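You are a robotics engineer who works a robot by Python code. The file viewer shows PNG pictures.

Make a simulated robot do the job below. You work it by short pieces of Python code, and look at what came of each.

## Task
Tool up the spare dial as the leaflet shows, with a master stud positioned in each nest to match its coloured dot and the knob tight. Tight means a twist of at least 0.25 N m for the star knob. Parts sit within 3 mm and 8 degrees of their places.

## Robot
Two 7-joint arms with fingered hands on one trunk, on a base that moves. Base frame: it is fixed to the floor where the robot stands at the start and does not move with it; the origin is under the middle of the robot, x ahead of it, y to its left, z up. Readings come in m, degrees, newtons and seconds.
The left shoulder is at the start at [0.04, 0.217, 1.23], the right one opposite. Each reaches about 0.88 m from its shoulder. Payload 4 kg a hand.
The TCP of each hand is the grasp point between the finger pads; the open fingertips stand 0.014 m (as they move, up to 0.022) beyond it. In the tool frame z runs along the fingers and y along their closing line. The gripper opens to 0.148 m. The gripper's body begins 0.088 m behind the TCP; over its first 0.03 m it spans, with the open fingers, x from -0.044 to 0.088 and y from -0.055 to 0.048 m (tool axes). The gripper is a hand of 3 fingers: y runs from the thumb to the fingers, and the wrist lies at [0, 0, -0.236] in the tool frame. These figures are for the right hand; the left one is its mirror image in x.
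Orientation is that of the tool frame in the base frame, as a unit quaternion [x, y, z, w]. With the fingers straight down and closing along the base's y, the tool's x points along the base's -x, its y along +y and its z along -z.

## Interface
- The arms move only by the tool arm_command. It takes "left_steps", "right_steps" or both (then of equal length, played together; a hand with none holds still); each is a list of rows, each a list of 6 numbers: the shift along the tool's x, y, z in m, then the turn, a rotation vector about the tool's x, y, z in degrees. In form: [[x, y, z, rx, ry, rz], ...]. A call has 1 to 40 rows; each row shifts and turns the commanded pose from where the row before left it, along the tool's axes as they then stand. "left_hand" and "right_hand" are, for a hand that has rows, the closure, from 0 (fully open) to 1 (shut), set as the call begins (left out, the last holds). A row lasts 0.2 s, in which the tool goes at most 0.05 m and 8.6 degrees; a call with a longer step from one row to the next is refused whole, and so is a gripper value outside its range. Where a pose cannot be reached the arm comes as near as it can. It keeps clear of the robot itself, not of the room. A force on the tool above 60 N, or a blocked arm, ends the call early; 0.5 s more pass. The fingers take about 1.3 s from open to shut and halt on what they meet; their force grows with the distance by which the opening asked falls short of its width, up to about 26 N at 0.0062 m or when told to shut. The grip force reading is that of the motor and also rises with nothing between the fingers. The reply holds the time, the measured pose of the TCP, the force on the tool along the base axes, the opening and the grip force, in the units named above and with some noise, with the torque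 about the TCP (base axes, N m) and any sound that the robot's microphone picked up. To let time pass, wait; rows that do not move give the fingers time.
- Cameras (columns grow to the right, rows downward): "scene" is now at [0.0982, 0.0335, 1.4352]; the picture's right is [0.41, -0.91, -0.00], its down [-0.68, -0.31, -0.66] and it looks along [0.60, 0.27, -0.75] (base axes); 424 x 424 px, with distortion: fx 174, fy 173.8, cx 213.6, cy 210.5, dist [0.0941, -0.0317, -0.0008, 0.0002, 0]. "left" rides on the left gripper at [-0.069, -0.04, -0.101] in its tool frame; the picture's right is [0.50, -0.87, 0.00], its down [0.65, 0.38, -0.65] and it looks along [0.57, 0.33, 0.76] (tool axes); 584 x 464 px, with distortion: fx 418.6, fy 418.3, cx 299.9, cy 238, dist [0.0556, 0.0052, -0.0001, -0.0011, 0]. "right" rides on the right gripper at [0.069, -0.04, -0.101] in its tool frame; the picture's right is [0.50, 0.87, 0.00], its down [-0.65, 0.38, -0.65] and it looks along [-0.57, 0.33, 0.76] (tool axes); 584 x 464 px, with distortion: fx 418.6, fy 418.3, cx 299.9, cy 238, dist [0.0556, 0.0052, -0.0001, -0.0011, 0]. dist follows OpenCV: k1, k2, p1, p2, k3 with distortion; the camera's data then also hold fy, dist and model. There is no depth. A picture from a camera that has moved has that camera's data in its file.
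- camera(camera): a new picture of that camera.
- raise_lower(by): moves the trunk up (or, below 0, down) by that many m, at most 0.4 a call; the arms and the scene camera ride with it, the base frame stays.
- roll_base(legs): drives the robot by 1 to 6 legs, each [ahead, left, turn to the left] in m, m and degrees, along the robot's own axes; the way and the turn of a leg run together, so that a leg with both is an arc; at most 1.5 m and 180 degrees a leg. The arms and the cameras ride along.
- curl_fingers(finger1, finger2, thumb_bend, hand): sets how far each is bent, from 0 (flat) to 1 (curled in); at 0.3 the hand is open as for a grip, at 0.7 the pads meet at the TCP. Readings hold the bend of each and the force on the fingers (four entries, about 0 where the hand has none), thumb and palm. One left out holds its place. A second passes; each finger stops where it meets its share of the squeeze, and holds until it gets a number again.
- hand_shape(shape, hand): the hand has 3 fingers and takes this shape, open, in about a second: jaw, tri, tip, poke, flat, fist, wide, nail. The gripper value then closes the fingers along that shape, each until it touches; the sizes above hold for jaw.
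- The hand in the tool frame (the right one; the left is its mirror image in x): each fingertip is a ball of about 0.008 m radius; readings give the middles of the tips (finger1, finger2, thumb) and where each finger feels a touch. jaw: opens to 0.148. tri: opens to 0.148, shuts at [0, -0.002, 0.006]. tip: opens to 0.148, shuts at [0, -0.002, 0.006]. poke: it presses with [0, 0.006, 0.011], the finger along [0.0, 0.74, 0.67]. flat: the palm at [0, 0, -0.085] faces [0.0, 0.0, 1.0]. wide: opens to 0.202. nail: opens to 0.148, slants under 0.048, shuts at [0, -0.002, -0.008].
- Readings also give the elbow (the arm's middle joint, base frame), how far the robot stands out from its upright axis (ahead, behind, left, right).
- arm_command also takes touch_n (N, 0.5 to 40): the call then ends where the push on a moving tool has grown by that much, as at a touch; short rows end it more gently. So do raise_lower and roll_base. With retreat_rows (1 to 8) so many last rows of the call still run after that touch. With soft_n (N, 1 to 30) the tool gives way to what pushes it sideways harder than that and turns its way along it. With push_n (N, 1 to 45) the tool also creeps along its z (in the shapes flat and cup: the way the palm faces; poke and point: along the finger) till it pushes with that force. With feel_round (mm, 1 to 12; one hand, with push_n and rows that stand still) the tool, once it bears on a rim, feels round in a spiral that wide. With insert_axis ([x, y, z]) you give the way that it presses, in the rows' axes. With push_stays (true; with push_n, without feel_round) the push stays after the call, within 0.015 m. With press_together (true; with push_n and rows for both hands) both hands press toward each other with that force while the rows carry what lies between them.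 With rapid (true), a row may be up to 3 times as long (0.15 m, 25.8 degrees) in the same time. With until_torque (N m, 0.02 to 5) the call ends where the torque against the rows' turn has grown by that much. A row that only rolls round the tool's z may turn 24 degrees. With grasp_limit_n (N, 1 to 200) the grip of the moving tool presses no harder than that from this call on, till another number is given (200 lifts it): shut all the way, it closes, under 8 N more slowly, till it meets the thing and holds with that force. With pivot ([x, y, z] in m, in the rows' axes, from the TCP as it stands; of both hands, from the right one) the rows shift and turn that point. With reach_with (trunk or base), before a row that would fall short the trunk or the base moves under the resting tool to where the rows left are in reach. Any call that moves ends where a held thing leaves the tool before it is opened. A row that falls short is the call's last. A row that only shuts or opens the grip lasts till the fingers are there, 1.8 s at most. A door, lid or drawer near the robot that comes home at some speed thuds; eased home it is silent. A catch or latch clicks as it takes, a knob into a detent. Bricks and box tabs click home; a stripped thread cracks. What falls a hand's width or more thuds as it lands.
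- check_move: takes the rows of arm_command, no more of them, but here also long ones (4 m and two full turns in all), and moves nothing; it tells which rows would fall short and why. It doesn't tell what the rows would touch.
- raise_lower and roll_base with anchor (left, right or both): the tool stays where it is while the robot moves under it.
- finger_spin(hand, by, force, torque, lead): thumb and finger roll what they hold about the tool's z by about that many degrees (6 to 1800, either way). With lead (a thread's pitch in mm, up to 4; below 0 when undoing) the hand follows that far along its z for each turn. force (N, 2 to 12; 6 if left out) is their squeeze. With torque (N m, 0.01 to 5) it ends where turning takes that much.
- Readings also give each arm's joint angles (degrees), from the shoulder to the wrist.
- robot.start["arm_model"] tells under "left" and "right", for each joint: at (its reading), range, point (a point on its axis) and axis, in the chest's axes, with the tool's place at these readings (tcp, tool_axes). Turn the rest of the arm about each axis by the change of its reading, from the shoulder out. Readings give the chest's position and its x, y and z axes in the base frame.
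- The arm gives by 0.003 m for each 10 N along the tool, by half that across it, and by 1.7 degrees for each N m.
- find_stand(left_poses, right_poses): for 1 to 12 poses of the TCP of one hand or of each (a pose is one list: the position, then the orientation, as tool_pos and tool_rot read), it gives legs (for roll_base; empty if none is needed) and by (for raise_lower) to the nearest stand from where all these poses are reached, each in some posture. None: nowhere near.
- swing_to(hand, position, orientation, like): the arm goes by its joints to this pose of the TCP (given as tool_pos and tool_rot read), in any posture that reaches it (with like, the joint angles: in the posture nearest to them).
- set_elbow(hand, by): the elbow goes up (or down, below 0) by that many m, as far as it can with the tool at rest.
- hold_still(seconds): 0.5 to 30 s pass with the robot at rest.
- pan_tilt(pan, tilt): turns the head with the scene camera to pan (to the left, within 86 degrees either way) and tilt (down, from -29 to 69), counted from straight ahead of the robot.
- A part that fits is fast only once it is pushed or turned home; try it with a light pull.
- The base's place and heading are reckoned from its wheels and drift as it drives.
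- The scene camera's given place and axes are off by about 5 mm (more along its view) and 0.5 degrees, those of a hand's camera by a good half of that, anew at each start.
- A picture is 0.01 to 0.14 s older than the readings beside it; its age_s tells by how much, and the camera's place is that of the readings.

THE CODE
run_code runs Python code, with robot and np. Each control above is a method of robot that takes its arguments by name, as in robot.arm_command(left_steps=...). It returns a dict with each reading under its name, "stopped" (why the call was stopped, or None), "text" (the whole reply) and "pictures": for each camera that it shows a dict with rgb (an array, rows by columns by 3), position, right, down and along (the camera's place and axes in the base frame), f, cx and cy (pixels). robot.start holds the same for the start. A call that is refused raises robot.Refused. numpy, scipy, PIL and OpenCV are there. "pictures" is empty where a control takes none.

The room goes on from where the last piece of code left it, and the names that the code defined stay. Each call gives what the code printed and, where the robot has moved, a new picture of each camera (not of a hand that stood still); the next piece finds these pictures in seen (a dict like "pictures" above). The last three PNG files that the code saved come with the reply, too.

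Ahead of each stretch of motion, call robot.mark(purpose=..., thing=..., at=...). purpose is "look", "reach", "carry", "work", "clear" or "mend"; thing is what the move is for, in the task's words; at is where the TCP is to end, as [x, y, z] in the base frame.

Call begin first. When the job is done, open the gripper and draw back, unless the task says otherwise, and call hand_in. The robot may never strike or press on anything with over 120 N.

Request:
begin()

```text
The code runs in /workdir/runs/start0.
t: 0.0
left_tool_pos: [0.3359, 0.4691, 1.2038]
left_tool_rot: [0.0, 1.0, -0.001, 0.0]
left_force: [1.1, 0.2, -0.8]
left_moment: [-0.03, 0.04, 0.0]
left_finger_gap: 0.1479
left_gripper_force: 0.1
left_shape: jaw
left_bend: [0.3, 0.3, 0.3]
left_finger forces: [0.0, 0.0, 0.1, 0.0, 0.0, 0.0]
left_fingertips: [[-0.0702, 0.0406, 0.0053], [0.0709, 0.0407, 0.0057], [0.0007, -0.0822, 0.0061]]
left_joint angles: [3.9, 127.3, -0.1, 106.2, -84.2, 100.9, -108.4]
left_elbow: [0.053, 0.5073, 1.4522]
right_tool_pos: [0.4163, -0.3261, 1.16]
right_tool_rot: [0.001, 1.0, 0.0, -0.001]
right_force: [-0.1, -0.1, 0.2]
right_moment: [0.04, 0.01, -0.02]
right_finger_gap: 0.1477
right_gripper_force: 0.2
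right_shape: jaw
right_bend: [0.3, 0.3, 0.3]
right_finger forces: [0.0, 0.1, 0.1, 0.0, 0.0, 0.0]
right_fingertips: [[0.0708, 0.041, 0.0057], [-0.0707, 0.0412, 0.0061], [0.0003, -0.0822, 0.0065]]
right_joint angles: [117.7, 60.3, -94.7, 110.4, -117.0, 129.6, 95.1]
right_elbow: [0.2227, -0.518, 1.3243]
trunk travel left (down, up): [-0.4, 0.106]
robot x, y, heading: [0.0015, 0.0, -0.1]
stands out: [0.499, 0.276, 0.582, 0.588]
chest position: [0.0046, 0.0014, 1.2287]
chest axes: [[1.0, 0.0, -0.0031], [0.0, 1.0, -0.0003], [0.0031, 0.0003, 1.0]]
head pan, tilt: [24.2, 48.3]
at 0 s; pictures: scene, right, left
```

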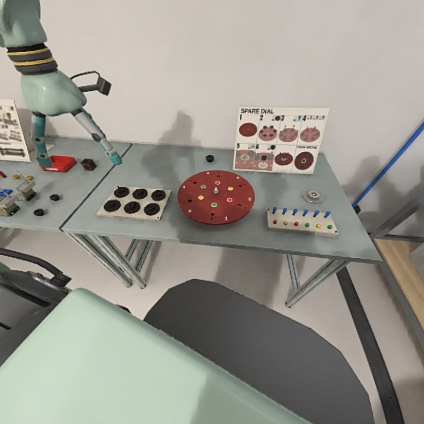

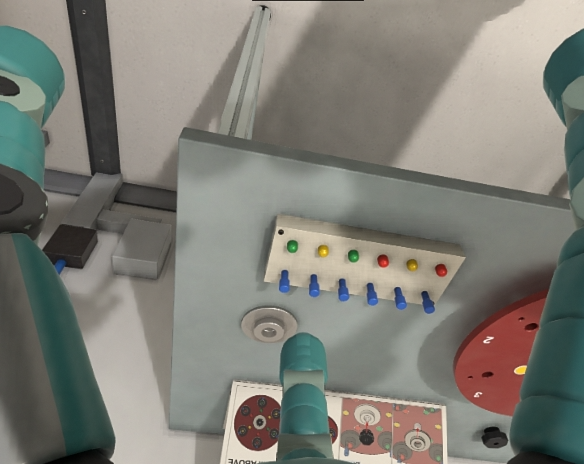

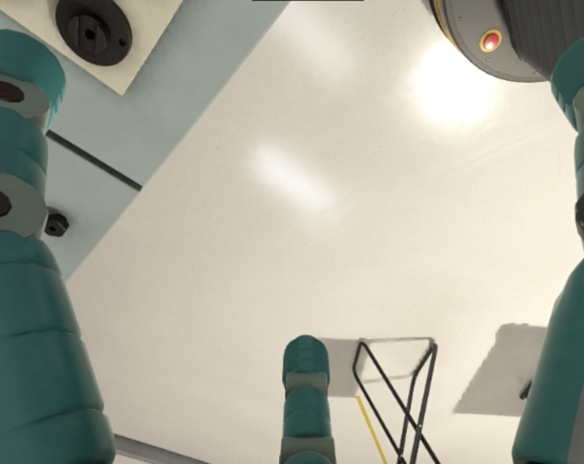

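```python
import numpy as np, cv2
from PIL import Image
print(robot.start.keys())
for k,v in robot.start['pictures'].items():
    print(k,{a:(b if a!='rgb' else b.shape) for a,b in v.items()})
print(robot.start['arm_model'])
p=robot.start['pictures']
def crop(im,x0,y0,x1,y1,s,name):
    c=im[y0:y1,x0:x1]
    c=cv2.resize(c,None,fx=s,fy=s,interpolation=cv2.INTER_CUBIC)
    Image.fromarray(c).save(name)
crop(p['scene']['rgb'],225,100,335,180,9,'a.png')
crop(p['scene']['rgb'],85,140,350,250,5,'b.png')
crop(p['right']['rgb'][::-1,::-1].copy(),0,0,420,280,3,'c.png')
```

```text
dict_keys(['stopped', 'text', 't', 'left_tool_pos', 'left_tool_rot', 'left_force', 'left_moment', 'left_finger_gap', 'left_gripper_force', 'left_shape', 'left_bend', 'left_finger forces', 'left_fingertips', 'left_joint angles', 'left_elbow', 'right_tool_pos', 'right_tool_rot', 'right_force', 'right_moment', 'right_finger_gap', 'right_gripper_force', 'right_shape', 'right_bend', 'right_finger forces', 'right_fingertips', 'right_joint angles', 'right_elbow', 'trunk travel left (down, up)', 'robot x, y, heading', 'stands out', 'chest position', 'chest axes', 'head pan, tilt', 'pictures', 'arm_model'])
scene {'position': array([0.0982, 0.0335, 1.4352]), 'right': array([ 0.4096, -0.9123, -0.001 ]), 'down': array([-0.6828, -0.3059, -0.6635]), 'along': array([ 0.6049,  0.2724, -0.7482]), 'f': 174.0, 'cx': 213.6, 'cy': 210.5, 'fy': 173.8, 'dist': array([ 0.0941, -0.0317, -0.0008,  0.0002,  0.    ]), 'model': 'radial', 'age_s': 0.097, 'rgb': (424, 424, 3)}
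right {'position': array([ 0.3477, -0.3648,  1.261 ]), 'right': array([-5.008e-01,  8.656e-01,  6.000e-04]), 'down': array([0.6558, 0.3789, 0.6529]), 'along': array([ 0.5649,  0.3273, -0.7575]), 'f': 418.6, 'cx': 299.9, 'cy': 238.0, 'fy': 418.3, 'dist': array([ 0.0556,  0.0052, -0.0001, -0.0011,  0.    ]), 'model': 'radial', 'age_s': 0.093, 'rgb': (464, 584, 3)}
left {'position': array([0.4036, 0.4296, 1.3023]), 'right': array([-0.4992, -0.8665,  0.0024]), 'down': array([-0.6543,  0.3788,  0.6545]), 'along': array([-0.568 ,  0.3252, -0.7561]), 'f': 418.6, 'cx': 299.9, 'cy': 238.0, 'fy': 418.3, 'dist': array([ 0.0556,  0.0052, -0.0001, -0.0011,  0.    ]), 'model': 'radial', 'age_s': 0.116, 'rgb': (464, 584, 3)}
{'left': {'at': [3.86, 127.26, -0.13, 106.18, -84.18, 100.92, -108.41], 'range': [[-66.0, 170.0], [-23.0, 147.0], [-147.0, 147.0], [2.0, 144.0], [-164.0, 164.0], [-164.0, 164.0], [-172.0, 172.0]], 'point': [[0.0363, 0.1461, 0.001], [0.0363, 0.2162, 0.001], [0.0316, 0.3034, 0.0672], [0.0507, 0.5069, 0.2237], [0.1441, 0.5103, 0.2326], [0.3273, 0.4686, 0.2132], [0.3276, 0.4686, 0.1582]], 'axis': [[0.0, -1.0, -0.0003], [0.9975, 0.0, 0.0703], [0.0426, -0.7958, -0.6041], [0.0537, 0.6056, -0.7939], [-0.97, 0.2204, 0.1025], [-0.2762, 0.8221, 0.4979], [-0.0056, 0.0009, 1.0]], 'slides': [False, False, False, False, False, False, False], 'tcp': [0.3286, 0.4684, -0.0224], 'tool_axes': [[-1.0, 0.0001, -0.0056], [0.0001, 1.0, -0.0009], [0.0056, -0.0009, -1.0]]}, 'right': {'at': [117.7, 60.31, -94.72, 110.38, -116.96, 129.56, 95.1], 'range': [[-66.0, 170.0], [-23.0, 147.0], [-147.0, 147.0], [2.0, 144.0], [-164.0, 164.0], [-164.0, 164.0], [-172.0, 172.0]], 'point': [[0.0363, -0.1468, 0.0009], [0.0363, -0.2169, 0.0009], [0.0842, -0.3121, 0.0262], [0.2203, -0.5194, 0.0953], [0.2945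, -0.4707, 0.1259], [0.408, -0.3262, 0.1695], [0.4083, -0.3262, 0.1145]], 'axis': [[0.0, -1.0, -0.0003], [0.4676, 0.0003, -0.884], [0.4378, -0.8688, 0.2313], [-0.4028, 0.0405, 0.9144], [0.6011, 0.7651, 0.231], [-0.074, 0.8628, -0.5001], [0.0052, 0.0006, -1.0]], 'slides': [False, False, False, False, False, False, False], 'tcp': [0.4092, -0.3261, -0.0662], 'tool_axes': [[-1.0, 0.0005, -0.0052], [0.0005, 1.0, 0.0006], [0.0052, 0.0006, -1.0]]}}
at 0 s; pictures: a.png, b.png, c.png
```

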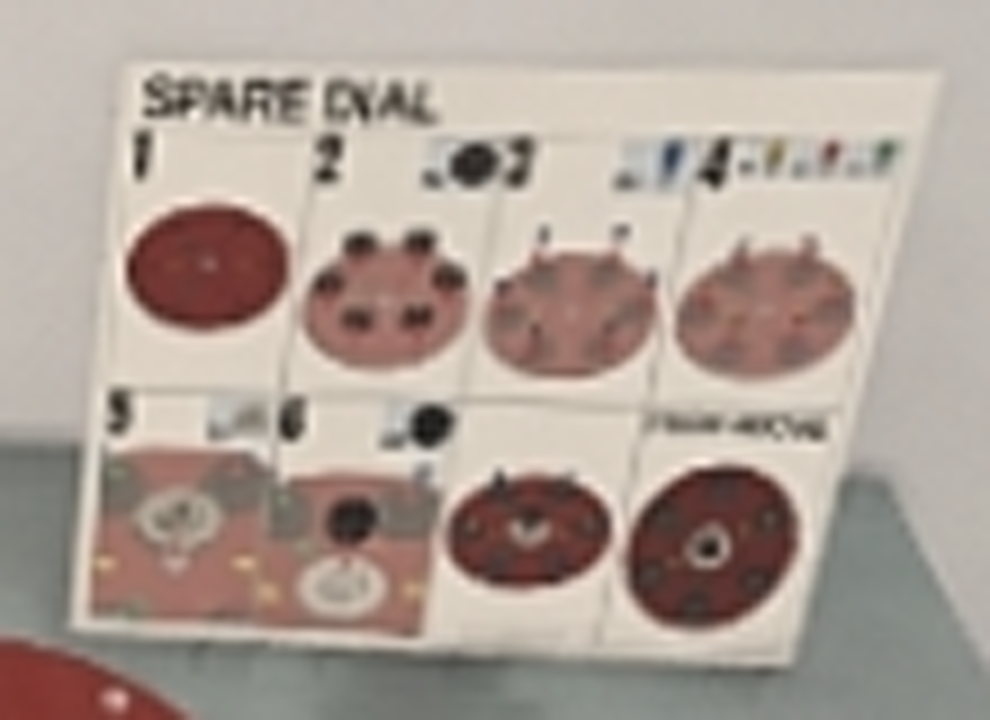

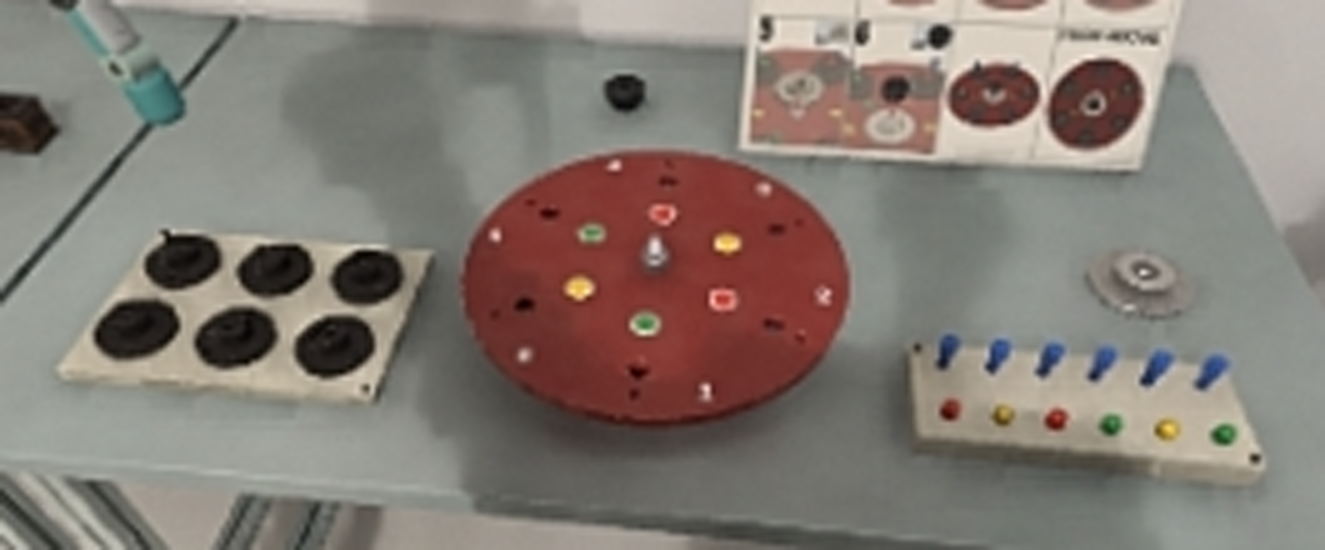

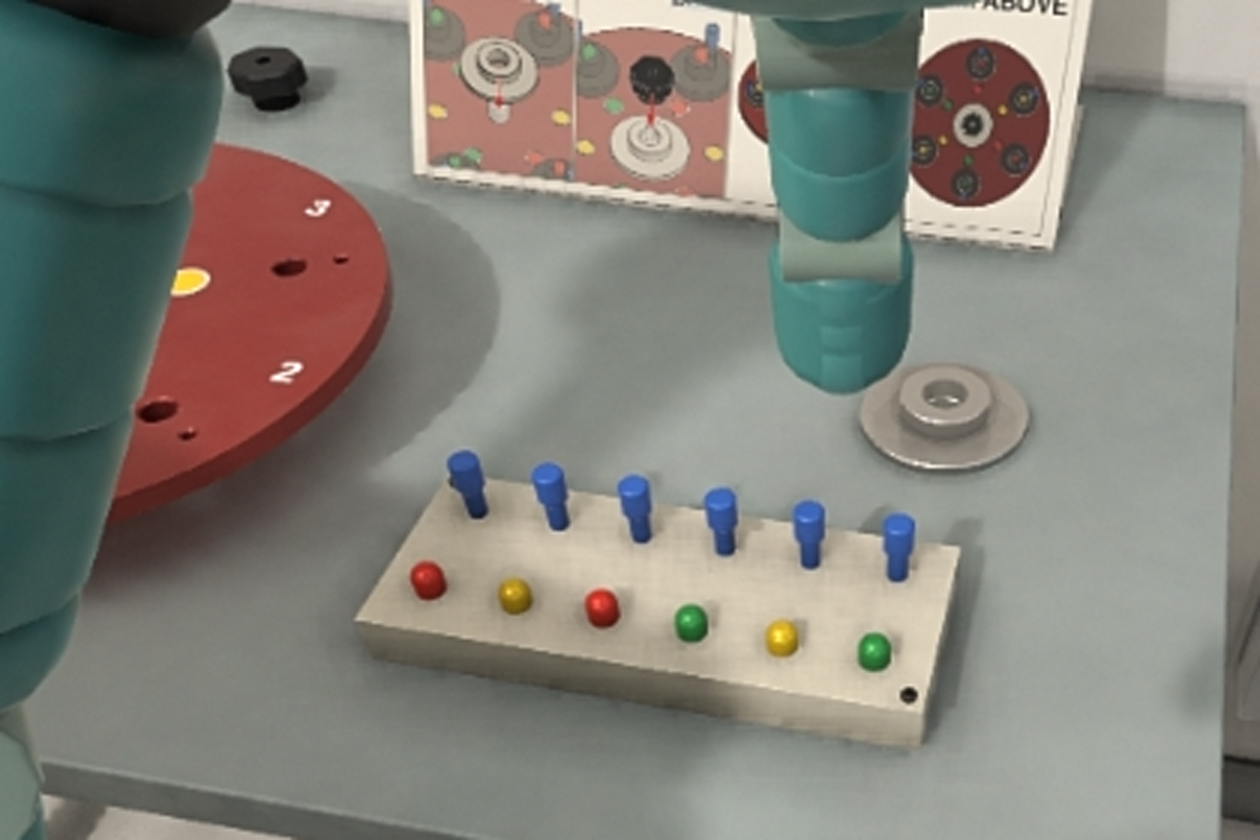

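```python
from scipy.spatial.transform import Rotation as Rot
np.set_printoptions(precision=4,suppress=True,linewidth=150)
def K(c): return np.array([[c['f'],0,c['cx']],[0,c.get('fy',c['f']),c['cy']],[0,0,1.]])
def CR(c): return np.array([c['right'],c['down'],c['along']],float).T
def ray(c,u,v):
    n=cv2.undistortPointsIter(np.array([[[u,v]]],float),K(c),np.array(c['dist'],float),None,None,(3,50,1e-9))[0,0]
    d=CR(c)@np.array([n[0],n[1],1.]); return np.array(c['position'],float),d/np.linalg.norm(d)
def onz(c,u,v,z):
    o,d=ray(c,u,v); return o+d*(z-o[2])/d[2]
def proj(c,P):
    P=np.atleast_2d(np.array(P,float)); q=(P-np.array(c['position']))@CR(c)
    uv,_=cv2.projectPoints(q,np.zeros(3),np.zeros(3),K(c),np.array(c['dist'],float)); return uv[:,0]
def tri(obs):
    A=np.zeros((3,3));b=np.zeros(3);rs=[]
    for c,u,v in obs:
        o,d=ray(c,u,v);M=np.eye(3)-np.outer(d,d);A+=M;b+=M@o;rs.append((o,M))
    P=np.linalg.solve(A,b);return P,[float(np.linalg.norm(M@(P-o))) for o,M in rs]
def avgcam(name,n=8):
    cs=[robot.camera(camera=name)['pictures'][name] for i in range(n)]
    c=dict(cs[-1]); c['rgb']=np.mean([x['rgb'].astype(float) for x in cs],0).round().astype(np.uint8)
    for k in ['position','right','down','along']: c[k]=np.mean([x[k] for x in cs],0)
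    return c
S0=avgcam('scene');R0=avgcam('right');L0=avgcam('left')
print(S0['position'],R0['position'])
def rp(x,y): return (583-(x/3-0.33),463-(y/3-0.33))
def sp(x,y): return (85+x/5-0.4,140+y/5-0.4)
pairs={'knob':((624,85),(266,62)),'washer':((1143,270),(942,394)),'red1':((950,409),(428,578)),'green6':((1224,433),(875,651)),'scr':((1254,458),(908,695)),'blue1':((950,343),(464,460)),'blue6':((1216,362),(899,522)),'yel':((727,243),(185,281)),'h2':((773,324),(157,409)),'h3':((776,229),(289,267)),'n2':((823,296),(286,372)),'leafbl':((741,148),(414,174)),'leafbr':((1139,168),(1054,248)),'tabcorner':((1190,62),(1243,102))}
for k,(a,b) in pairs.items():
    print(k,*tri([(S0,*sp(*a)),(R0,*rp(*b))]))
crop(S0['rgb'],225,100,335,180,9,'a.png')
crop(S0['rgb'],85,160,265,235,7,'b.png')
crop(L0['rgb'],0,0,240,260,4,'c.png')
```

```text
[0.0982 0.0335 1.4352] [ 0.3477 -0.3648  1.261 ]
knob [0.926  0.4339 0.8703] [0.0042311070672256725, 0.004231107067225355]
washer [ 0.8364 -0.1375  0.8664] [0.0036131810654271676, 0.003613181065427341]
red1 [ 0.5942 -0.0113  0.8762] [0.0020265681281935897, 0.002026568128193592]
green6 [ 0.6513 -0.2012  0.8801] [0.002256624330147681, 0.002256624330147831]
scr [ 0.6397 -0.2227  0.8761] [0.001686654456042998, 0.0016866544560429574]
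blue1 [0.6431 0.0044 0.8995] [0.0016178812393719954, 0.0016178812393720149]
blue6 [ 0.7009 -0.1844  0.9036] [0.0017755350404781397, 0.0017755350404781364]
yel [0.6772 0.2127 0.9049] [0.003457313485074206, 0.003457313485074261]
h2 [0.5983 0.1418 0.9045] [0.0029889363064382487, 0.002988936306438112]
h3 [0.7127 0.1781 0.9056] [0.0035843410101439365, 0.0035843410101440315]
n2 [0.6473 0.1135 0.9047] [0.002815473629478573, 0.0028154736294786326]
leafbl [0.8874 0.2722 0.8533] [0.0049027854515390455, 0.004902785451539238]
leafbr [ 1.0115 -0.1237  0.8561] [0.005027738186992035, 0.005027738186991919]
tabcorner [ 1.2526 -0.159   0.8537] [0.006526447878428068, 0.006526447878428194]
at 0 s; pictures: a.png, b.png, c.png
```

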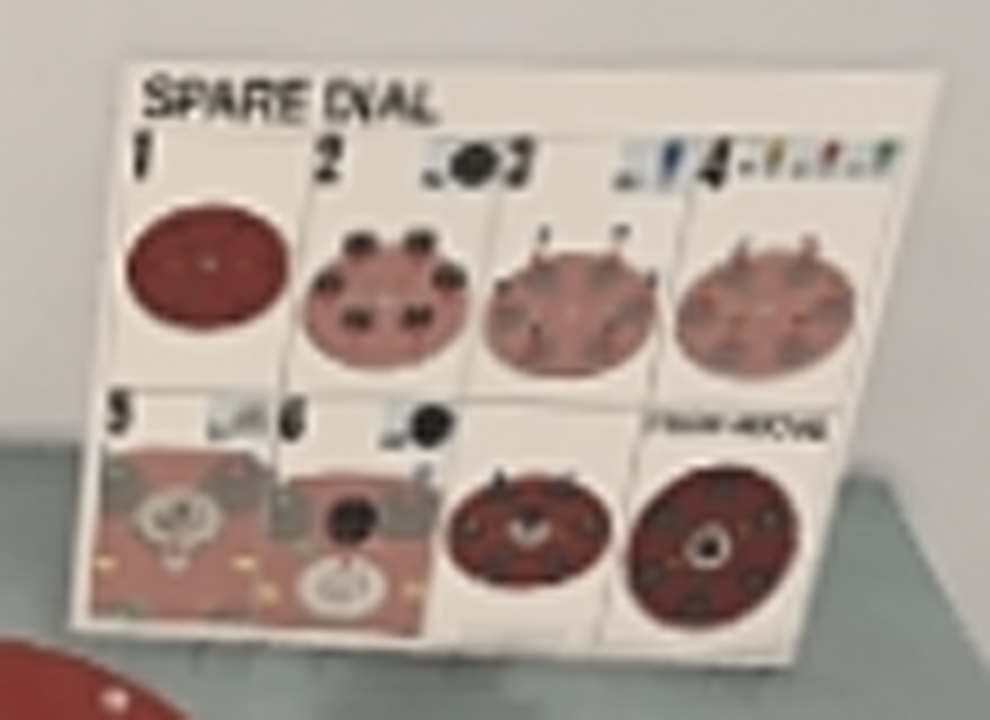

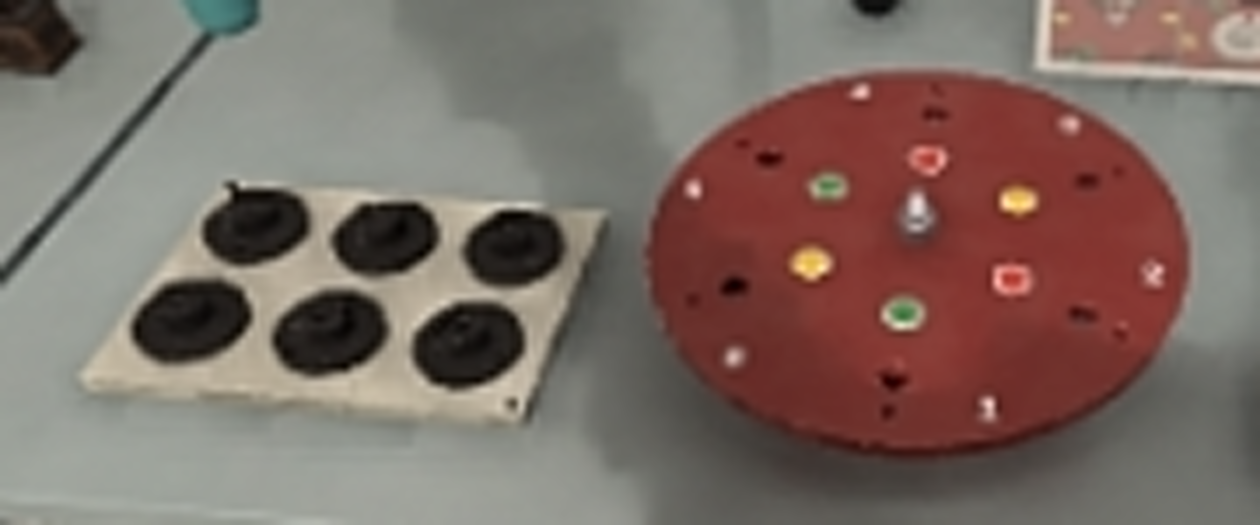

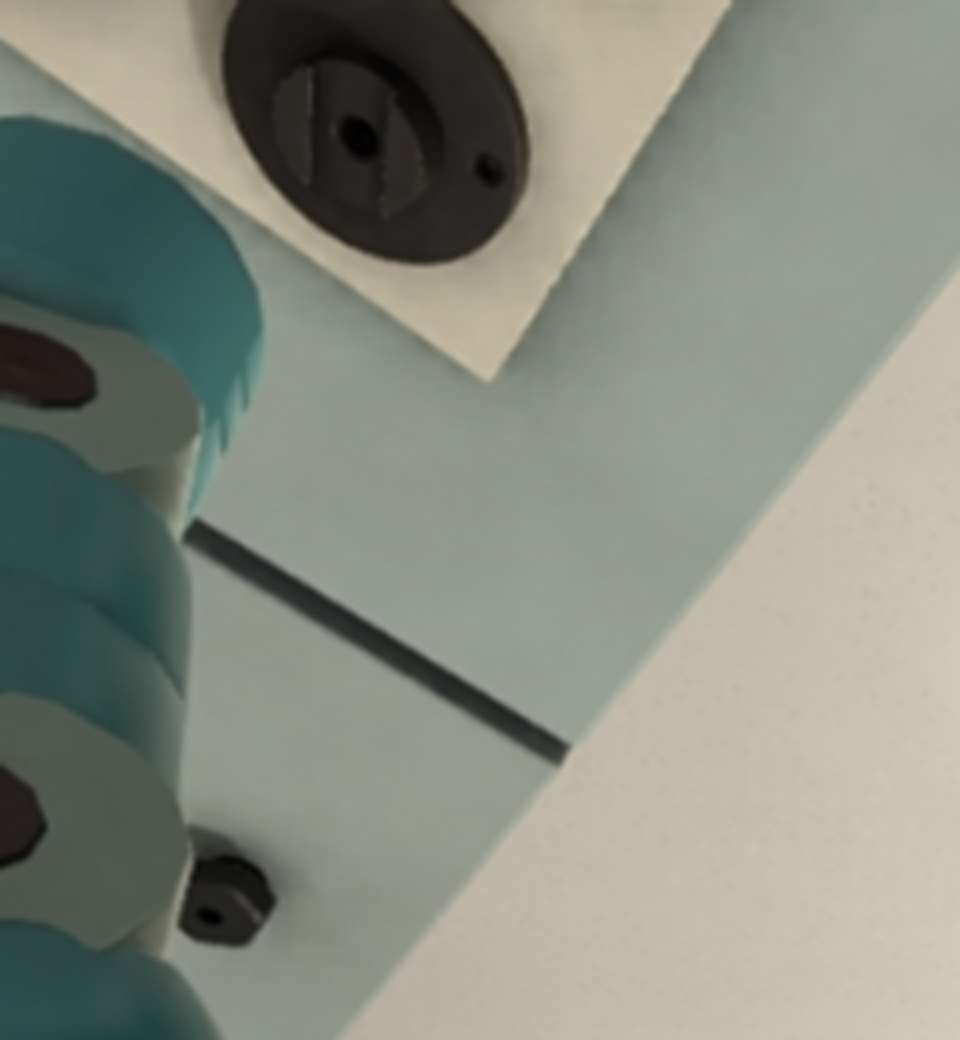

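```python
def ortho(c,x0,x1,y0,y1,z,res=0.0005,name=None,gain=1.0,grid=0.05):
    # up = +x, left = +y
    xs=np.arange(x1,x0,-res);ys=np.arange(y1,y0,-res)
    X,Y=np.meshgrid(xs,ys,indexing='ij')
    P=np.stack([X,Y,np.full_like(X,z)],-1).reshape(-1,3)
    q=(P-np.array(c['position']))@CR(c)
    xn=q[:,0]/q[:,2];yn=q[:,1]/q[:,2];r2=xn*xn+yn*yn;k1,k2,p1,p2,k3=c['dist']
    f=1+k1*r2+k2*r2*r2
    xd=xn*f+2*p1*xn*yn+p2*(r2+2*xn*xn);yd=yn*f+p1*(r2+2*yn*yn)+2*p2*xn*yn
    u=(c['f']*xd+c['cx']);v=(c['fy']*yd+c['cy']);bad=(q[:,2]<=0)|(r2>3.0);u[bad]=-10
    im=cv2.remap(c['rgb'],u.reshape(X.shape).astype(np.float32),v.reshape(X.shape).astype(np.float32),cv2.INTER_CUBIC)
    if gain!=1: im=(255*(im/255.)**(1/gain)).astype(np.uint8)
    if grid:
        for gx in np.arange(np.ceil(x0/grid)*grid,x1,grid):
            r=int(round((x1-gx)/res));cv2.line(im,(0,r),(12,r),(0,255,255),1);cv2.putText(im,'%.3f'%gx,(14,r+4),0,0.4,(0,255,255),1)
        for gy in np.arange(np.ceil(y0/grid)*grid,y1,grid):
            r=int(round((y1-gy)/res));cv2.line(im,(r,0),(r,12),(0,255,255),1);cv2.putText(im,'%.3f'%gy,(r-18,24),0,0.4,(0,255,255),1)
    if name: Image.fromarray(im).save(name)
    return im
ortho(S0,0.2,1.2,-0.4,0.9,0.855,0.001,'a.png',grid=0.1)
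ortho(S0,0.4,0.85,0.05,0.5,0.905,0.0005,'b.png')
ortho(S0,0.3,0.7,0.35,0.75,0.875,0.0005,'c.png',gain=1.6)
print(onz(L0,489/4,168/4,0.87),onz(L0,358/4,135/4,0.88),onz(L0,488/4,382/4,0.865))
print(tri([(S0,85+85/7-.43,160+375/7-.43),(L0,488/4-.37,382/4-.37)]))
```

```text
[0.3785 0.6386 0.87  ] [0.3983 0.6544 0.88  ] [0.3406 0.6805 0.865 ]
(array([0.3426, 0.6764, 0.8704]), [0.0010757666644906968, 0.0010757666644907714])
at 0 s; pictures: a.png, b.png, c.png
```

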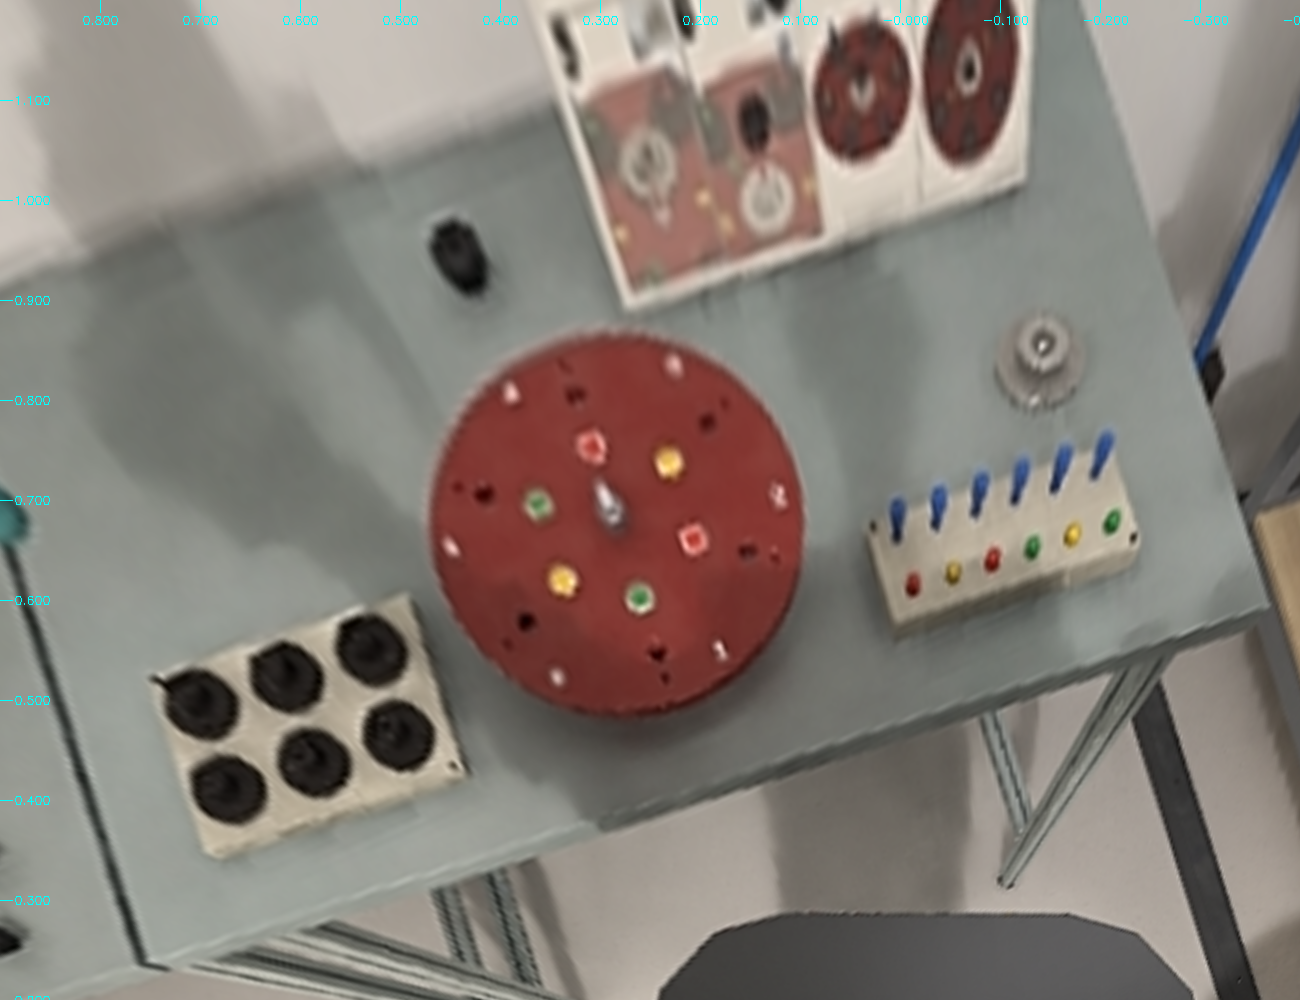

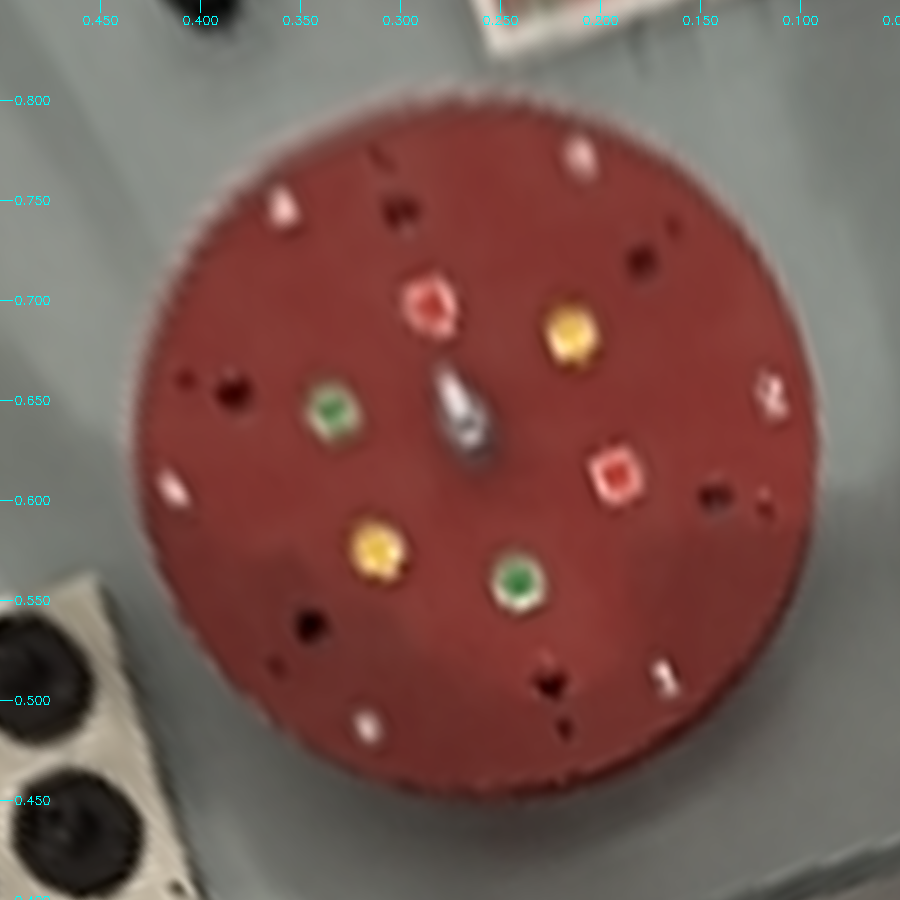

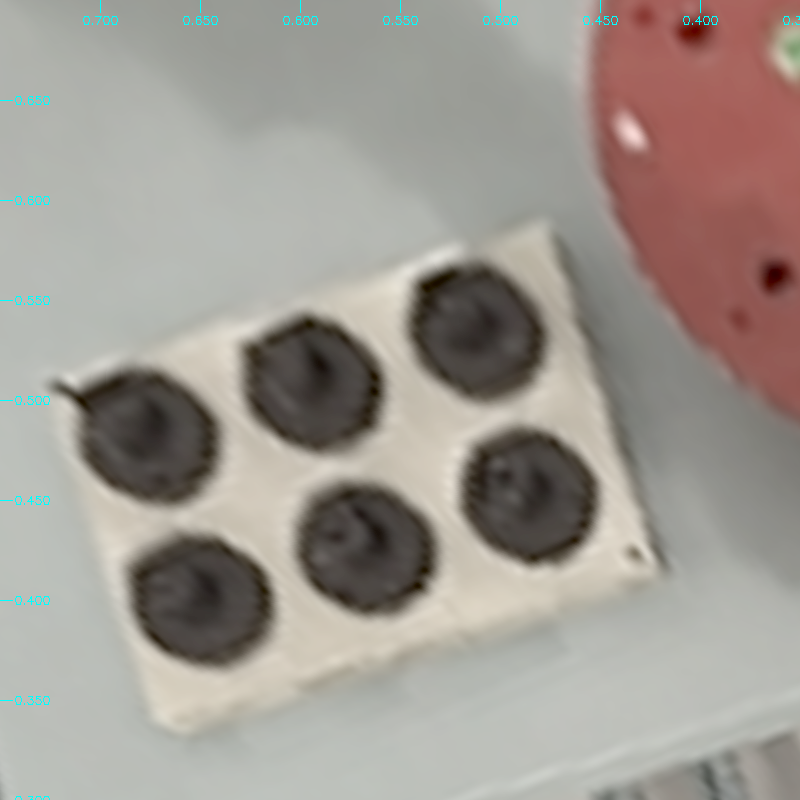

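```python
st={k:v for k,v in robot.start.items() if k not in('pictures','arm_model','text')}
def upd(r):
    for k,v in r.items():
        if k not in('pictures',): st[k]=v
    return r
def pose(h): return np.array(st[h+'_tool_pos'],float),Rot.from_quat(st[h+'_tool_rot'])
RD=Rot.from_quat([0,1,0,0])
def down(yaw): return Rot.from_euler('z',yaw,degrees=True)*RD
def rel(p0,R0_,p1,R1):
    return list(R0_.inv().apply(np.array(p1)-p0))+list((R0_.inv()*R1).as_rotvec(degrees=True))
def rows_for(h,poses):
    p,R=pose(h);rows=[]
    for p1,R1 in poses:
        rows.append([float(x) for x in rel(p,R,p1,R1)]);p,R=np.array(p1,float),R1
    return rows
r=robot.check_move(right_steps=rows_for('right',[([0.4,-0.1,0.9],down(0)),([0.3,0,0.85],down(0)),([0.25,0,0.85],down(0)),([0.2,0,0.85],down(0)),([0.15,0,0.85],down(0))]))
print(r)
C=np.array([0.627,0.262]);
def P7(p,R): return [float(x) for x in list(p)+list(R.as_quat())]
a0=np.degrees(np.arctan2(0.508-0.627,0.224-0.262))
print(a0)
ps=[P7([*(C+0.15*np.array([np.cos(np.radians(a0+60*i)),np.sin(np.radians(a0+60*i))])),0.94],down(0)) for i in range(6)]
print(robot.find_stand(right_poses=ps+[P7([0.70,-0.18,0.9],down(0)),P7([0.836,-0.1375,0.87],down(0))]))
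print(robot.find_stand(left_poses=[P7([0.926,0.434,0.875],down(90))]))
print(robot.find_stand(left_poses=ps+[P7([0.48,0.67,0.89],down(90))],right_poses=ps+[P7([0.70,-0.18,0.9],down(0))]))
```

```text
{'stopped': None, 'text': "right hand would fall short: row 3, 4, 5 (row 3: the arm would meet the robot's body; short by 0.023 m and 0.0 degrees; no clear posture reaches the last pose from here; it does with the base -0.1 m ahead and 0.0 to the left and the trunk moved by -0.15; with reach_with the robot looks for a place from which the rows are in reach)\nright fingertips at the last pose, as now bent (base frame): [[0.078, 0.041, 0.844], [0.22, 0.041, 0.844], [0.149, -0.082, 0.844]]", 'right hand would fall short': "row 3, 4, 5 (row 3: the arm would meet the robot's body; short by 0.023 m and 0.0 degrees; no clear posture reaches the last pose from here; it does with the base -0.1 m ahead and 0.0 to the left and the trunk moved by -0.15; with reach_with the robot looks for a place from which the rows are in reach)", 'right fingertips at the last pose, as now bent (base frame)': [[0.078, 0.041, 0.844], [0.22, 0.041, 0.844], [0.149, -0.082, 0.844]], 'pictures': {}}
-107.70972452386277
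{'stopped': None, 'text': 'legs: [[0.225, 0.15, 0.0], [0.0, 0.0, 30.0]]\nby: -0.2', 'legs': [[0.225, 0.15, 0.0], [0.0, 0.0, 30.0]], 'by': -0.2, 'pictures': {}}
{'stopped': None, 'text': 'legs: [[0.225, 0.225, 0.0], [0.0, 0.0, -60.0]]\nby: -0.2', 'legs': [[0.225, 0.225, 0.0], [0.0, 0.0, -60.0]], 'by': -0.2, 'pictures': {}}
{'stopped': None, 'text': 'legs: [[0.3, 0.15, 0.0], [0.0, 0.0, 15.0]]\nby: -0.3', 'legs': [[0.3, 0.15, 0.0], [0.0, 0.0, 15.0]], 'by': -0.3, 'pictures': {}}
at 0 s; pictures: scene
```

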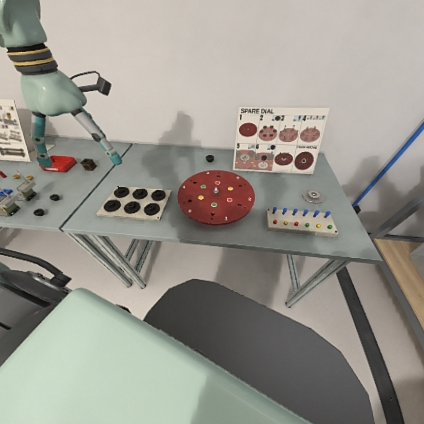

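```python
import re
def probe(h,z,R,y=0):
    poses=[([0.42,-0.2 if h=='right' else 0.2,max(z,0.95)],down(0)),([0.36,y,z],R)]+[([x,y,z],R) for x in np.arange(0.34,0.05,-0.02)]
    r=robot.check_move(**{h+'_steps':rows_for(h,poses)})
    t=r['text'].split('\n')[0]
    m=re.search(r'row (\d+): ([^;]*); short by ([\d.]+) m',t)
    if m: 
        i=int(m.group(1));print(z,y,'row',i,m.group(2),'x=',poses[i-1][0][0]+float(m.group(3)))
    else: print(z,t)
for z in [0.75,0.8,0.85,0.9,0.95,1.0,1.05]:
    for tilt in [0,30,50]:
        print('tilt',tilt,end=' ');probe('right',z,Rot.from_euler('y',tilt,degrees=True)*down(0))
```

```text
tilt 0 0.75 0 row 7 the arm would meet the robot's body x= 0.27199999999999996
tilt 30 0.75 0 row 7 the arm would meet the robot's body x= 0.26599999999999996
tilt 50 0.75 0 row 8 the arm would meet the robot's body x= 0.25199999999999995
tilt 0 0.8 0 row 7 the arm would meet the robot's body x= 0.27199999999999996
tilt 30 0.8 0 row 7 the arm would meet the robot's body x= 0.26599999999999996
tilt 50 0.8 0 row 9 the arm would meet the robot's body x= 0.2429999999999999
tilt 0 0.85 0 row 7 the arm would meet the robot's body x= 0.27099999999999996
tilt 30 0.85 0 row 9 the arm would meet the robot's body x= 0.23599999999999993
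tilt 50 0.85 0 row 10 the arm would meet the robot's body x= 0.2079999999999999
tilt 0 0.9 0 row 9 the arm would meet the robot's body x= 0.23699999999999993
tilt 30 0.9 0 row 12 the arm would meet the robot's body x= 0.17099999999999987
tilt 50 0.9 0 row 12 the arm would meet the robot's body x= 0.17099999999999987
tilt 0 0.95 0 row 11 the arm would meet the robot's body x= 0.19799999999999987
tilt 30 0.95 0 row 14 the arm would meet the robot's body x= 0.13599999999999984
tilt 50 0.95 0 row 14 the arm would meet the robot's body x= 0.13699999999999984
tilt 0 1.0 0 row 11 joint 4, 7 at its end (1 is at the shoulder) x= 0.19999999999999987
tilt 30 1.0 0 row 13 the arm would meet the robot's body x= 0.16299999999999984
tilt 50 1.0 0 row 12 the arm would meet the robot's body x= 0.16599999999999987
tilt 0 1.05 0 row 11 the arm would meet the robot's body x= 0.19799999999999987
tilt 30 1.05 0 row 12 the arm would meet the robot's body x= 0.18299999999999986
tilt 50 1.05 0 row 12 the arm would meet the robot's body x= 0.16799999999999987
at 0 s; pictures: scene
```

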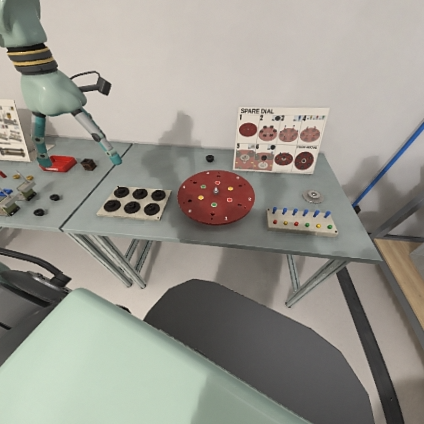

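```python
from scipy.optimize import least_squares
AM=robot.start['arm_model']
def rodr(a,t):
    Kx=np.array([[0,-a[2],a[1]],[a[2],0,-a[0]],[-a[1],a[0],0]]);return np.eye(3)+np.sin(t)*Kx+(1-np.cos(t))*Kx@Kx
for h in AM:
    m=AM[h];m['ax']=np.array(m['axis'])/np.linalg.norm(m['axis'],axis=1)[:,None];m['pt']=np.array(m['point'])
    m['R']=Rot.from_matrix(np.array(m['tool_axes']).T).as_matrix();m['rg']=np.array(m['range'])
def fk(h,q):
    m=AM[h];R=np.eye(3);t=np.zeros(3);el=None
    for i in range(7):
        Ri=rodr(m['ax'][i],np.radians(q[i]-m['at'][i]));ti=m['pt'][i]-Ri@m['pt'][i]
        t=R@ti+t;R=R@Ri
        if i==2: el=R@m['pt'][3]+t
    return R@np.array(m['tcp'])+t,R@m['R'],el
def ik(h,p,R,q0,w=0.0005):
    m=AM[h];Rm=R.as_matrix();q0=np.clip(q0,m['rg'][:,0]+1,m['rg'][:,1]-1)
    def f(q):
        a,b,_=fk(h,q);return np.r_[(a-p)*10,Rot.from_matrix(b@Rm.T).as_rotvec(),w*np.radians(q-q0)]
    s=least_squares(f,q0,bounds=(m['rg'][:,0],m['rg'][:,1]),max_nfev=60)
    return s.x,np.linalg.norm(s.fun[:6])
th=np.radians(17.7);nv=np.array([np.cos(th),np.sin(th)]);tv=np.array([-np.sin(th),np.cos(th)])
B=0.22*nv+0.059*tv;print(B)
def tochest(P,cz): 
    d=np.array(P[:2])-B;return np.array([d@nv-0.004,d@tv,P[2]-cz])
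for cz in [1.23,1.13]:
    print('chest z',cz)
    for h,yaw,pts in [('left',90,[[0.40,0.65,0.89],[0.54,0.51,0.89]]+[[*(C+0.125*np.array([np.cos(np.radians(a0+60*i)),np.sin(np.radians(a0+60*i))])),0.93] for i in range(6)]),('right',0,[[0.70,-0.18,0.9],[0.836,-0.1375,0.87]]+[[*(C+0.15*np.array([np.cos(np.radians(a0+60*i)),np.sin(np.radians(a0+60*i))])),0.94] for i in range(6)])]:
        for P in pts:
            q,e=ik(h,tochest(P,cz),down(yaw),np.array(AM[h]['at']))
            print(h,np.round(P,2),q.round(0),round(e,4),fk(h,q)[2].round(2))
```

```text
[0.1916 0.1231]
chest z 1.23
left [0.4  0.65 0.89] [ -49.  115.   12.  115. -105.   55.   24.] 0.0 [0.18 0.54 0.08]
left [0.54 0.51 0.89] [-66. 146.  29. 110. -94.  47.  49.] 0.0 [0.33 0.41 0.1 ]
left [0.59 0.14 0.93] [ -66.  147.   48.  132. -114.   17.  103.] 1.5615 [0.34 0.4  0.11]
left [0.71 0.17 0.93] [-66. 147.  48. 119. -99.  13.  83.] 1.8389 [0.34 0.4  0.11]
left [0.75 0.29 0.93] [-66. 147.  44. 111.  84. -16. -91.] 1.3777 [0.33 0.4  0.11]
left [0.67 0.38 0.93] [-66. 147.  41. 110. -95.  30.  63.] 0.5994 [0.33 0.4  0.11]
left [0.54 0.35 0.93] [ -66.  147.   43.  126. -106.   44.   76.] 0.3031 [0.33 0.4  0.11]
left [0.5  0.24 0.93] [ -66.  147.   43.  137. -117.   27.  100.] 0.7928 [0.33 0.4  0.11]
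right [ 0.7  -0.18  0.9 ] [  85.   76. -103.  109. -123.   88.   98.] 0.0 [ 0.15 -0.57 -0.02]
right [ 0.84 -0.14  0.87] [  79.   55.  -96.   72. -117.   88.   82.] 0.0 [ 0.27 -0.5  -0.05]
right [0.58 0.12 0.94] [  87.   34.  -98.  127. -129.  101.  152.] 0.0 [ 0.35 -0.4  -0.02]
right [0.73 0.15 0.94] [  93.   29. -106.   93. -115.   90.  127.] 0.0 [ 0.37 -0.37  0.01]
right [0.77 0.29 0.94] [  89.    3. -101.   53. -113.   97.  111.] 0.0 [ 0.4  -0.2  -0.01]
right [0.67 0.4  0.94] [  86.  -13.  -96.   50. -120.  101.  121.] 0.0 [ 0.39 -0.11 -0.02]
right [0.53 0.37 0.94] [  93.   -9. -105.   89. -112.   89.  161.] 0.0 [ 0.39 -0.13  0.02]
right [0.48 0.23 0.94] [  79.   10.  -90.  125. -139.  116.  166.] 0.0 [ 0.39 -0.25 -0.07]
chest z 1.13
left [0.4  0.65 0.89] [-26. 118.   3. 118. -96.  66.  14.] 0.0 [0.14 0.54 0.14]
left [0.54 0.51 0.89] [-50. 147.  26. 113. -80.  53.  37.] 0.0 [0.29 0.41 0.18]
left [0.59 0.14 0.93] [ -66.  147.   60.  131. -103.   25.   95.] 1.1531 [0.33 0.39 0.12]
left [0.71 0.17 0.93] [ -66.  147.   58.  119. -102.   21.   86.] 1.4196 [0.33 0.39 0.12]
left [0.75 0.29 0.93] [-66. 147.  56. 108. 102. -29. -99.] 0.9862 [0.33 0.39 0.12]
left [0.67 0.38 0.93] [-66. 147.  60. 104. -93.  62.  47.] 0.3327 [0.33 0.39 0.12]
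left [0.54 0.35 0.93] [ -66.  147.   66.  122. -101.   79.   61.] 0.0799 [0.33 0.39 0.12]
left [0.5  0.24 0.93] [ -66.  147.   66.  136. -100.   52.   86.] 0.4842 [0.33 0.39 0.12]
right [ 0.7  -0.18  0.9 ] [ 102.   78. -103.  111. -122.  106.   89.] 0.0 [ 0.14 -0.57  0.02]
right [ 0.84 -0.14  0.87] [  92.   57.  -99.   77. -118.  101.   78.] 0.0 [ 0.26 -0.51  0.  ]
right [0.58 0.12 0.94] [  97.   35.  -89.  128. -118.  110.  147.] 0.0 [ 0.35 -0.4   0.04]
right [0.73 0.15 0.94] [  98.   30.  -95.   94. -117.  108.  119.] 0.0 [ 0.37 -0.37  0.05]
right [0.77 0.29 0.94] [  95.    3.  -93.   53. -120.  112.  104.] 0.0 [ 0.4  -0.21  0.04]
right [0.67 0.4  0.94] [  95.  -12.  -90.   50. -122.  113.  116.] 0.0 [ 0.39 -0.11  0.03]
right [0.53 0.37 0.94] [  97.   -7.  -90.   90. -118.  109.  152.] 0.0 [ 0.39 -0.14  0.04]
right [0.48 0.23 0.94] [  91.    9.  -82.  126. -124.  118.  167.] 0.0 [ 0.4  -0.25  0.01]
at 0 s; pictures: none, as the robot has not moved
```

```python
def show(r,h=None):
    upd(r)
    print('t',r.get('t'),'stopped',r['stopped'])
    for hh in ([h] if h else ['left','right']):
        p,R=pose(hh);e=(R*RD.inv()).as_euler('zyx',degrees=True)
        print(hh,'p',p,'yaw/tilt',e.round(1),'F',r.get(hh+'_force'),'M',r.get(hh+'_moment'),'gap',r.get(hh+'_finger_gap'),'gf',r.get(hh+'_gripper_force'),'ff',r.get(hh+'_finger forces'),'q',r.get(hh+'_joint angles'))
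    extra=[k for k in r if k not in robot.start and k!='pictures']
    for k in extra: print('  +',k,':',r[k])
    return r
robot.mark(purpose='reach',thing='nests in their tray (stand at the bench)',at=[0.37,0.67,1.2])
r=show(robot.roll_base(legs=[[0.2076,0.0928,17.8]]))
print(r['text'])
r=show(robot.pan_tilt(pan=0,tilt=50))
```

```text
t 2.8 stopped None
left p [0.3579 0.6735 1.2036] yaw/tilt [18.1  0.1 -0.1] F [0.2, 0.2, -0.1] M [0.02, 0.01, 0.04] gap 0.1479 gf 0.1 ff [0.0, 0.0, 0.1, 0.0, 0.0, 0.0] q [3.7, 127.2, -0.1, 106.1, -84.2, 100.9, -108.4]
right p [ 0.6814 -0.0575  1.1603] yaw/tilt [18.1  0.1 -0. ] F [0.0, -0.4, -0.8] M [0.0, 0.0, 0.0] gap 0.1477 gf 0.0 ff [0.1, 0.0, 0.0, 0.0, 0.0, 0.1] q [117.7, 60.3, -94.8, 110.3, -117.0, 129.6, 95.0]
t: 2.8
left_tool_pos: [0.3579, 0.6735, 1.2036]
left_tool_rot: [-0.157, 0.988, -0.001, -0.001]
left_force: [0.2, 0.2, -0.1]
left_moment: [0.02, 0.01, 0.04]
left_finger_gap: 0.1479
left_gripper_force: 0.1
left_shape: jaw
left_bend: [0.3, 0.3, 0.3]
left_finger forces: [0.0, 0.0, 0.1, 0.0, 0.0, 0.0]
left_fingertips: [[-0.0702, 0.0406, 0.0053], [0.0709, 0.0407, 0.0057], [0.0007, -0.0822, 0.0061]]
left_joint angles: [3.7, 127.2, -0.1, 106.1, -84.2, 100.9, -108.4]
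left_elbow: [0.0826, 0.624, 1.4525]
right_tool_pos: [0.6814, -0.0575, 1.1603]
right_tool_rot: [-0.157, 0.988, 0.0, -0.001]
right_force: [0.0, -0.4, -0.8]
right_moment: [0.0, 0.0, 0.0]
right_finger_gap: 0.1477
right_gripper_force: 0.0
right_shape: jaw
right_bend: [0.3, 0.3, 0.3]
right_finger forces: [0.1, 0.0, 0.0, 0.0, 0.0, 0.1]
right_fingertips: [[0.0708, 0.041, 0.0057], [-0.0707, 0.0412, 0.0061], [0.0003, -0.0822, 0.0065]]
right_joint angles: [117.7, 60.3, -94.8, 110.3, -117.0, 129.6, 95.0]
right_elbow: [0.5582, -0.3017, 1.3236]
trunk travel left (down, up): [-0.4, 0.106]
robot x, y, heading: [0.1866, 0.1214, 17.8]
stands out: [0.499, 0.276, 0.582, 0.588]
chest position: [0.1878, 0.1224, 1.228]
chest axes: [[0.9505, 0.3107, -0.0026], [-0.3107, 0.9505, 0.0], [0.0025, 0.0009, 1.0]]
head pan, tilt: [24.2, 48.3]
t 4.1 stopped None
left p [0.3581 0.6739 1.2039] yaw/tilt [18.1  0.1 -0.1] F [-0.1, 0.6, 0.1] M [0.01, 0.01, 0.0] gap 0.1479 gf 0.0 ff [0.1, 0.1, 0.0, 0.0, 0.0, 0.0] q [3.8, 127.3, -0.1, 106.1, -84.2, 101.0, -108.5]
right p [ 0.6815 -0.0571  1.1602] yaw/tilt [18.1  0.1 -0. ] F [0.2, -0.1, 0.2] M [0.0, 0.01, 0.03] gap 0.1477 gf 0.0 ff [0.0, 0.0, 0.0, 0.1, 0.0, 0.0] q [117.7, 60.3, -94.7, 110.3, -117.0, 129.6, 95.1]
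at 4 s; pictures: scene, right, left
```

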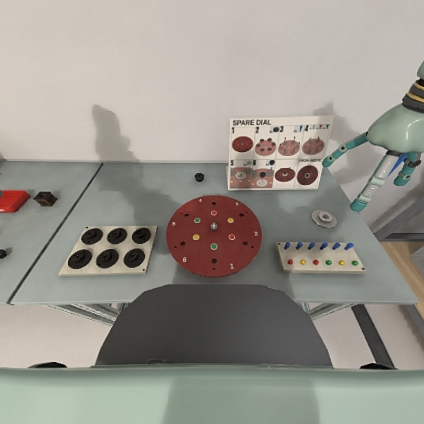

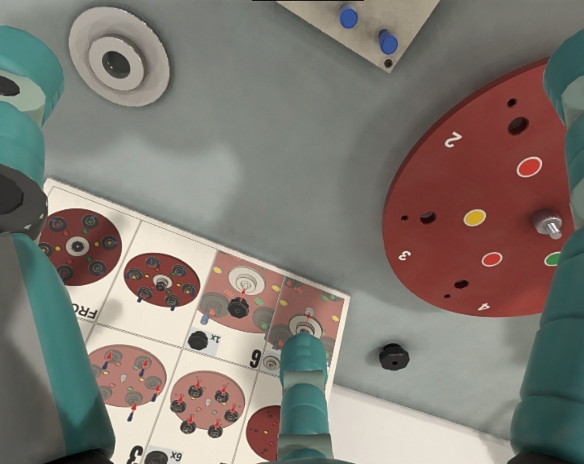

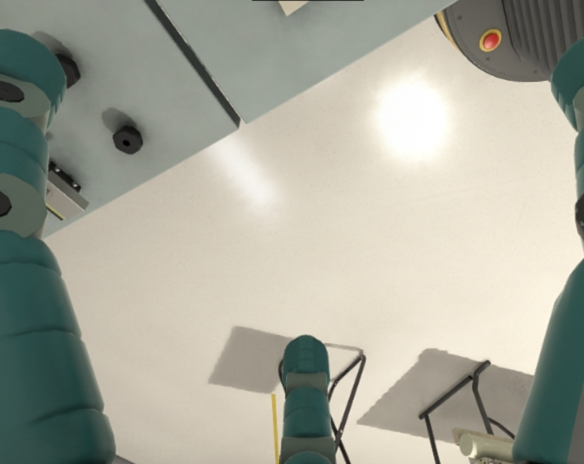

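```python
S1=avgcam('scene');R1=avgcam('right',12);L1=avgcam('left')
im=R1['rgb']
M=cv2.getRotationMatrix2D((190,330),180+21,1);M=M*1
s=4.2
M=cv2.getRotationMatrix2D((185,325),180+21,s);M[0,2]+=700-185;M[1,2]+=520-325
Image.fromarray(cv2.warpAffine(im,M,(1400,1000),flags=cv2.INTER_LANCZOS4)).save('a.png')
crop(S1['rgb'],222,110,340,195,10,'b.png')
crop(R1['rgb'][::-1,::-1].copy(),0,70,260,464,3,'c.png')
```

```text
at 4 s; pictures: a.png, b.png, c.png
```

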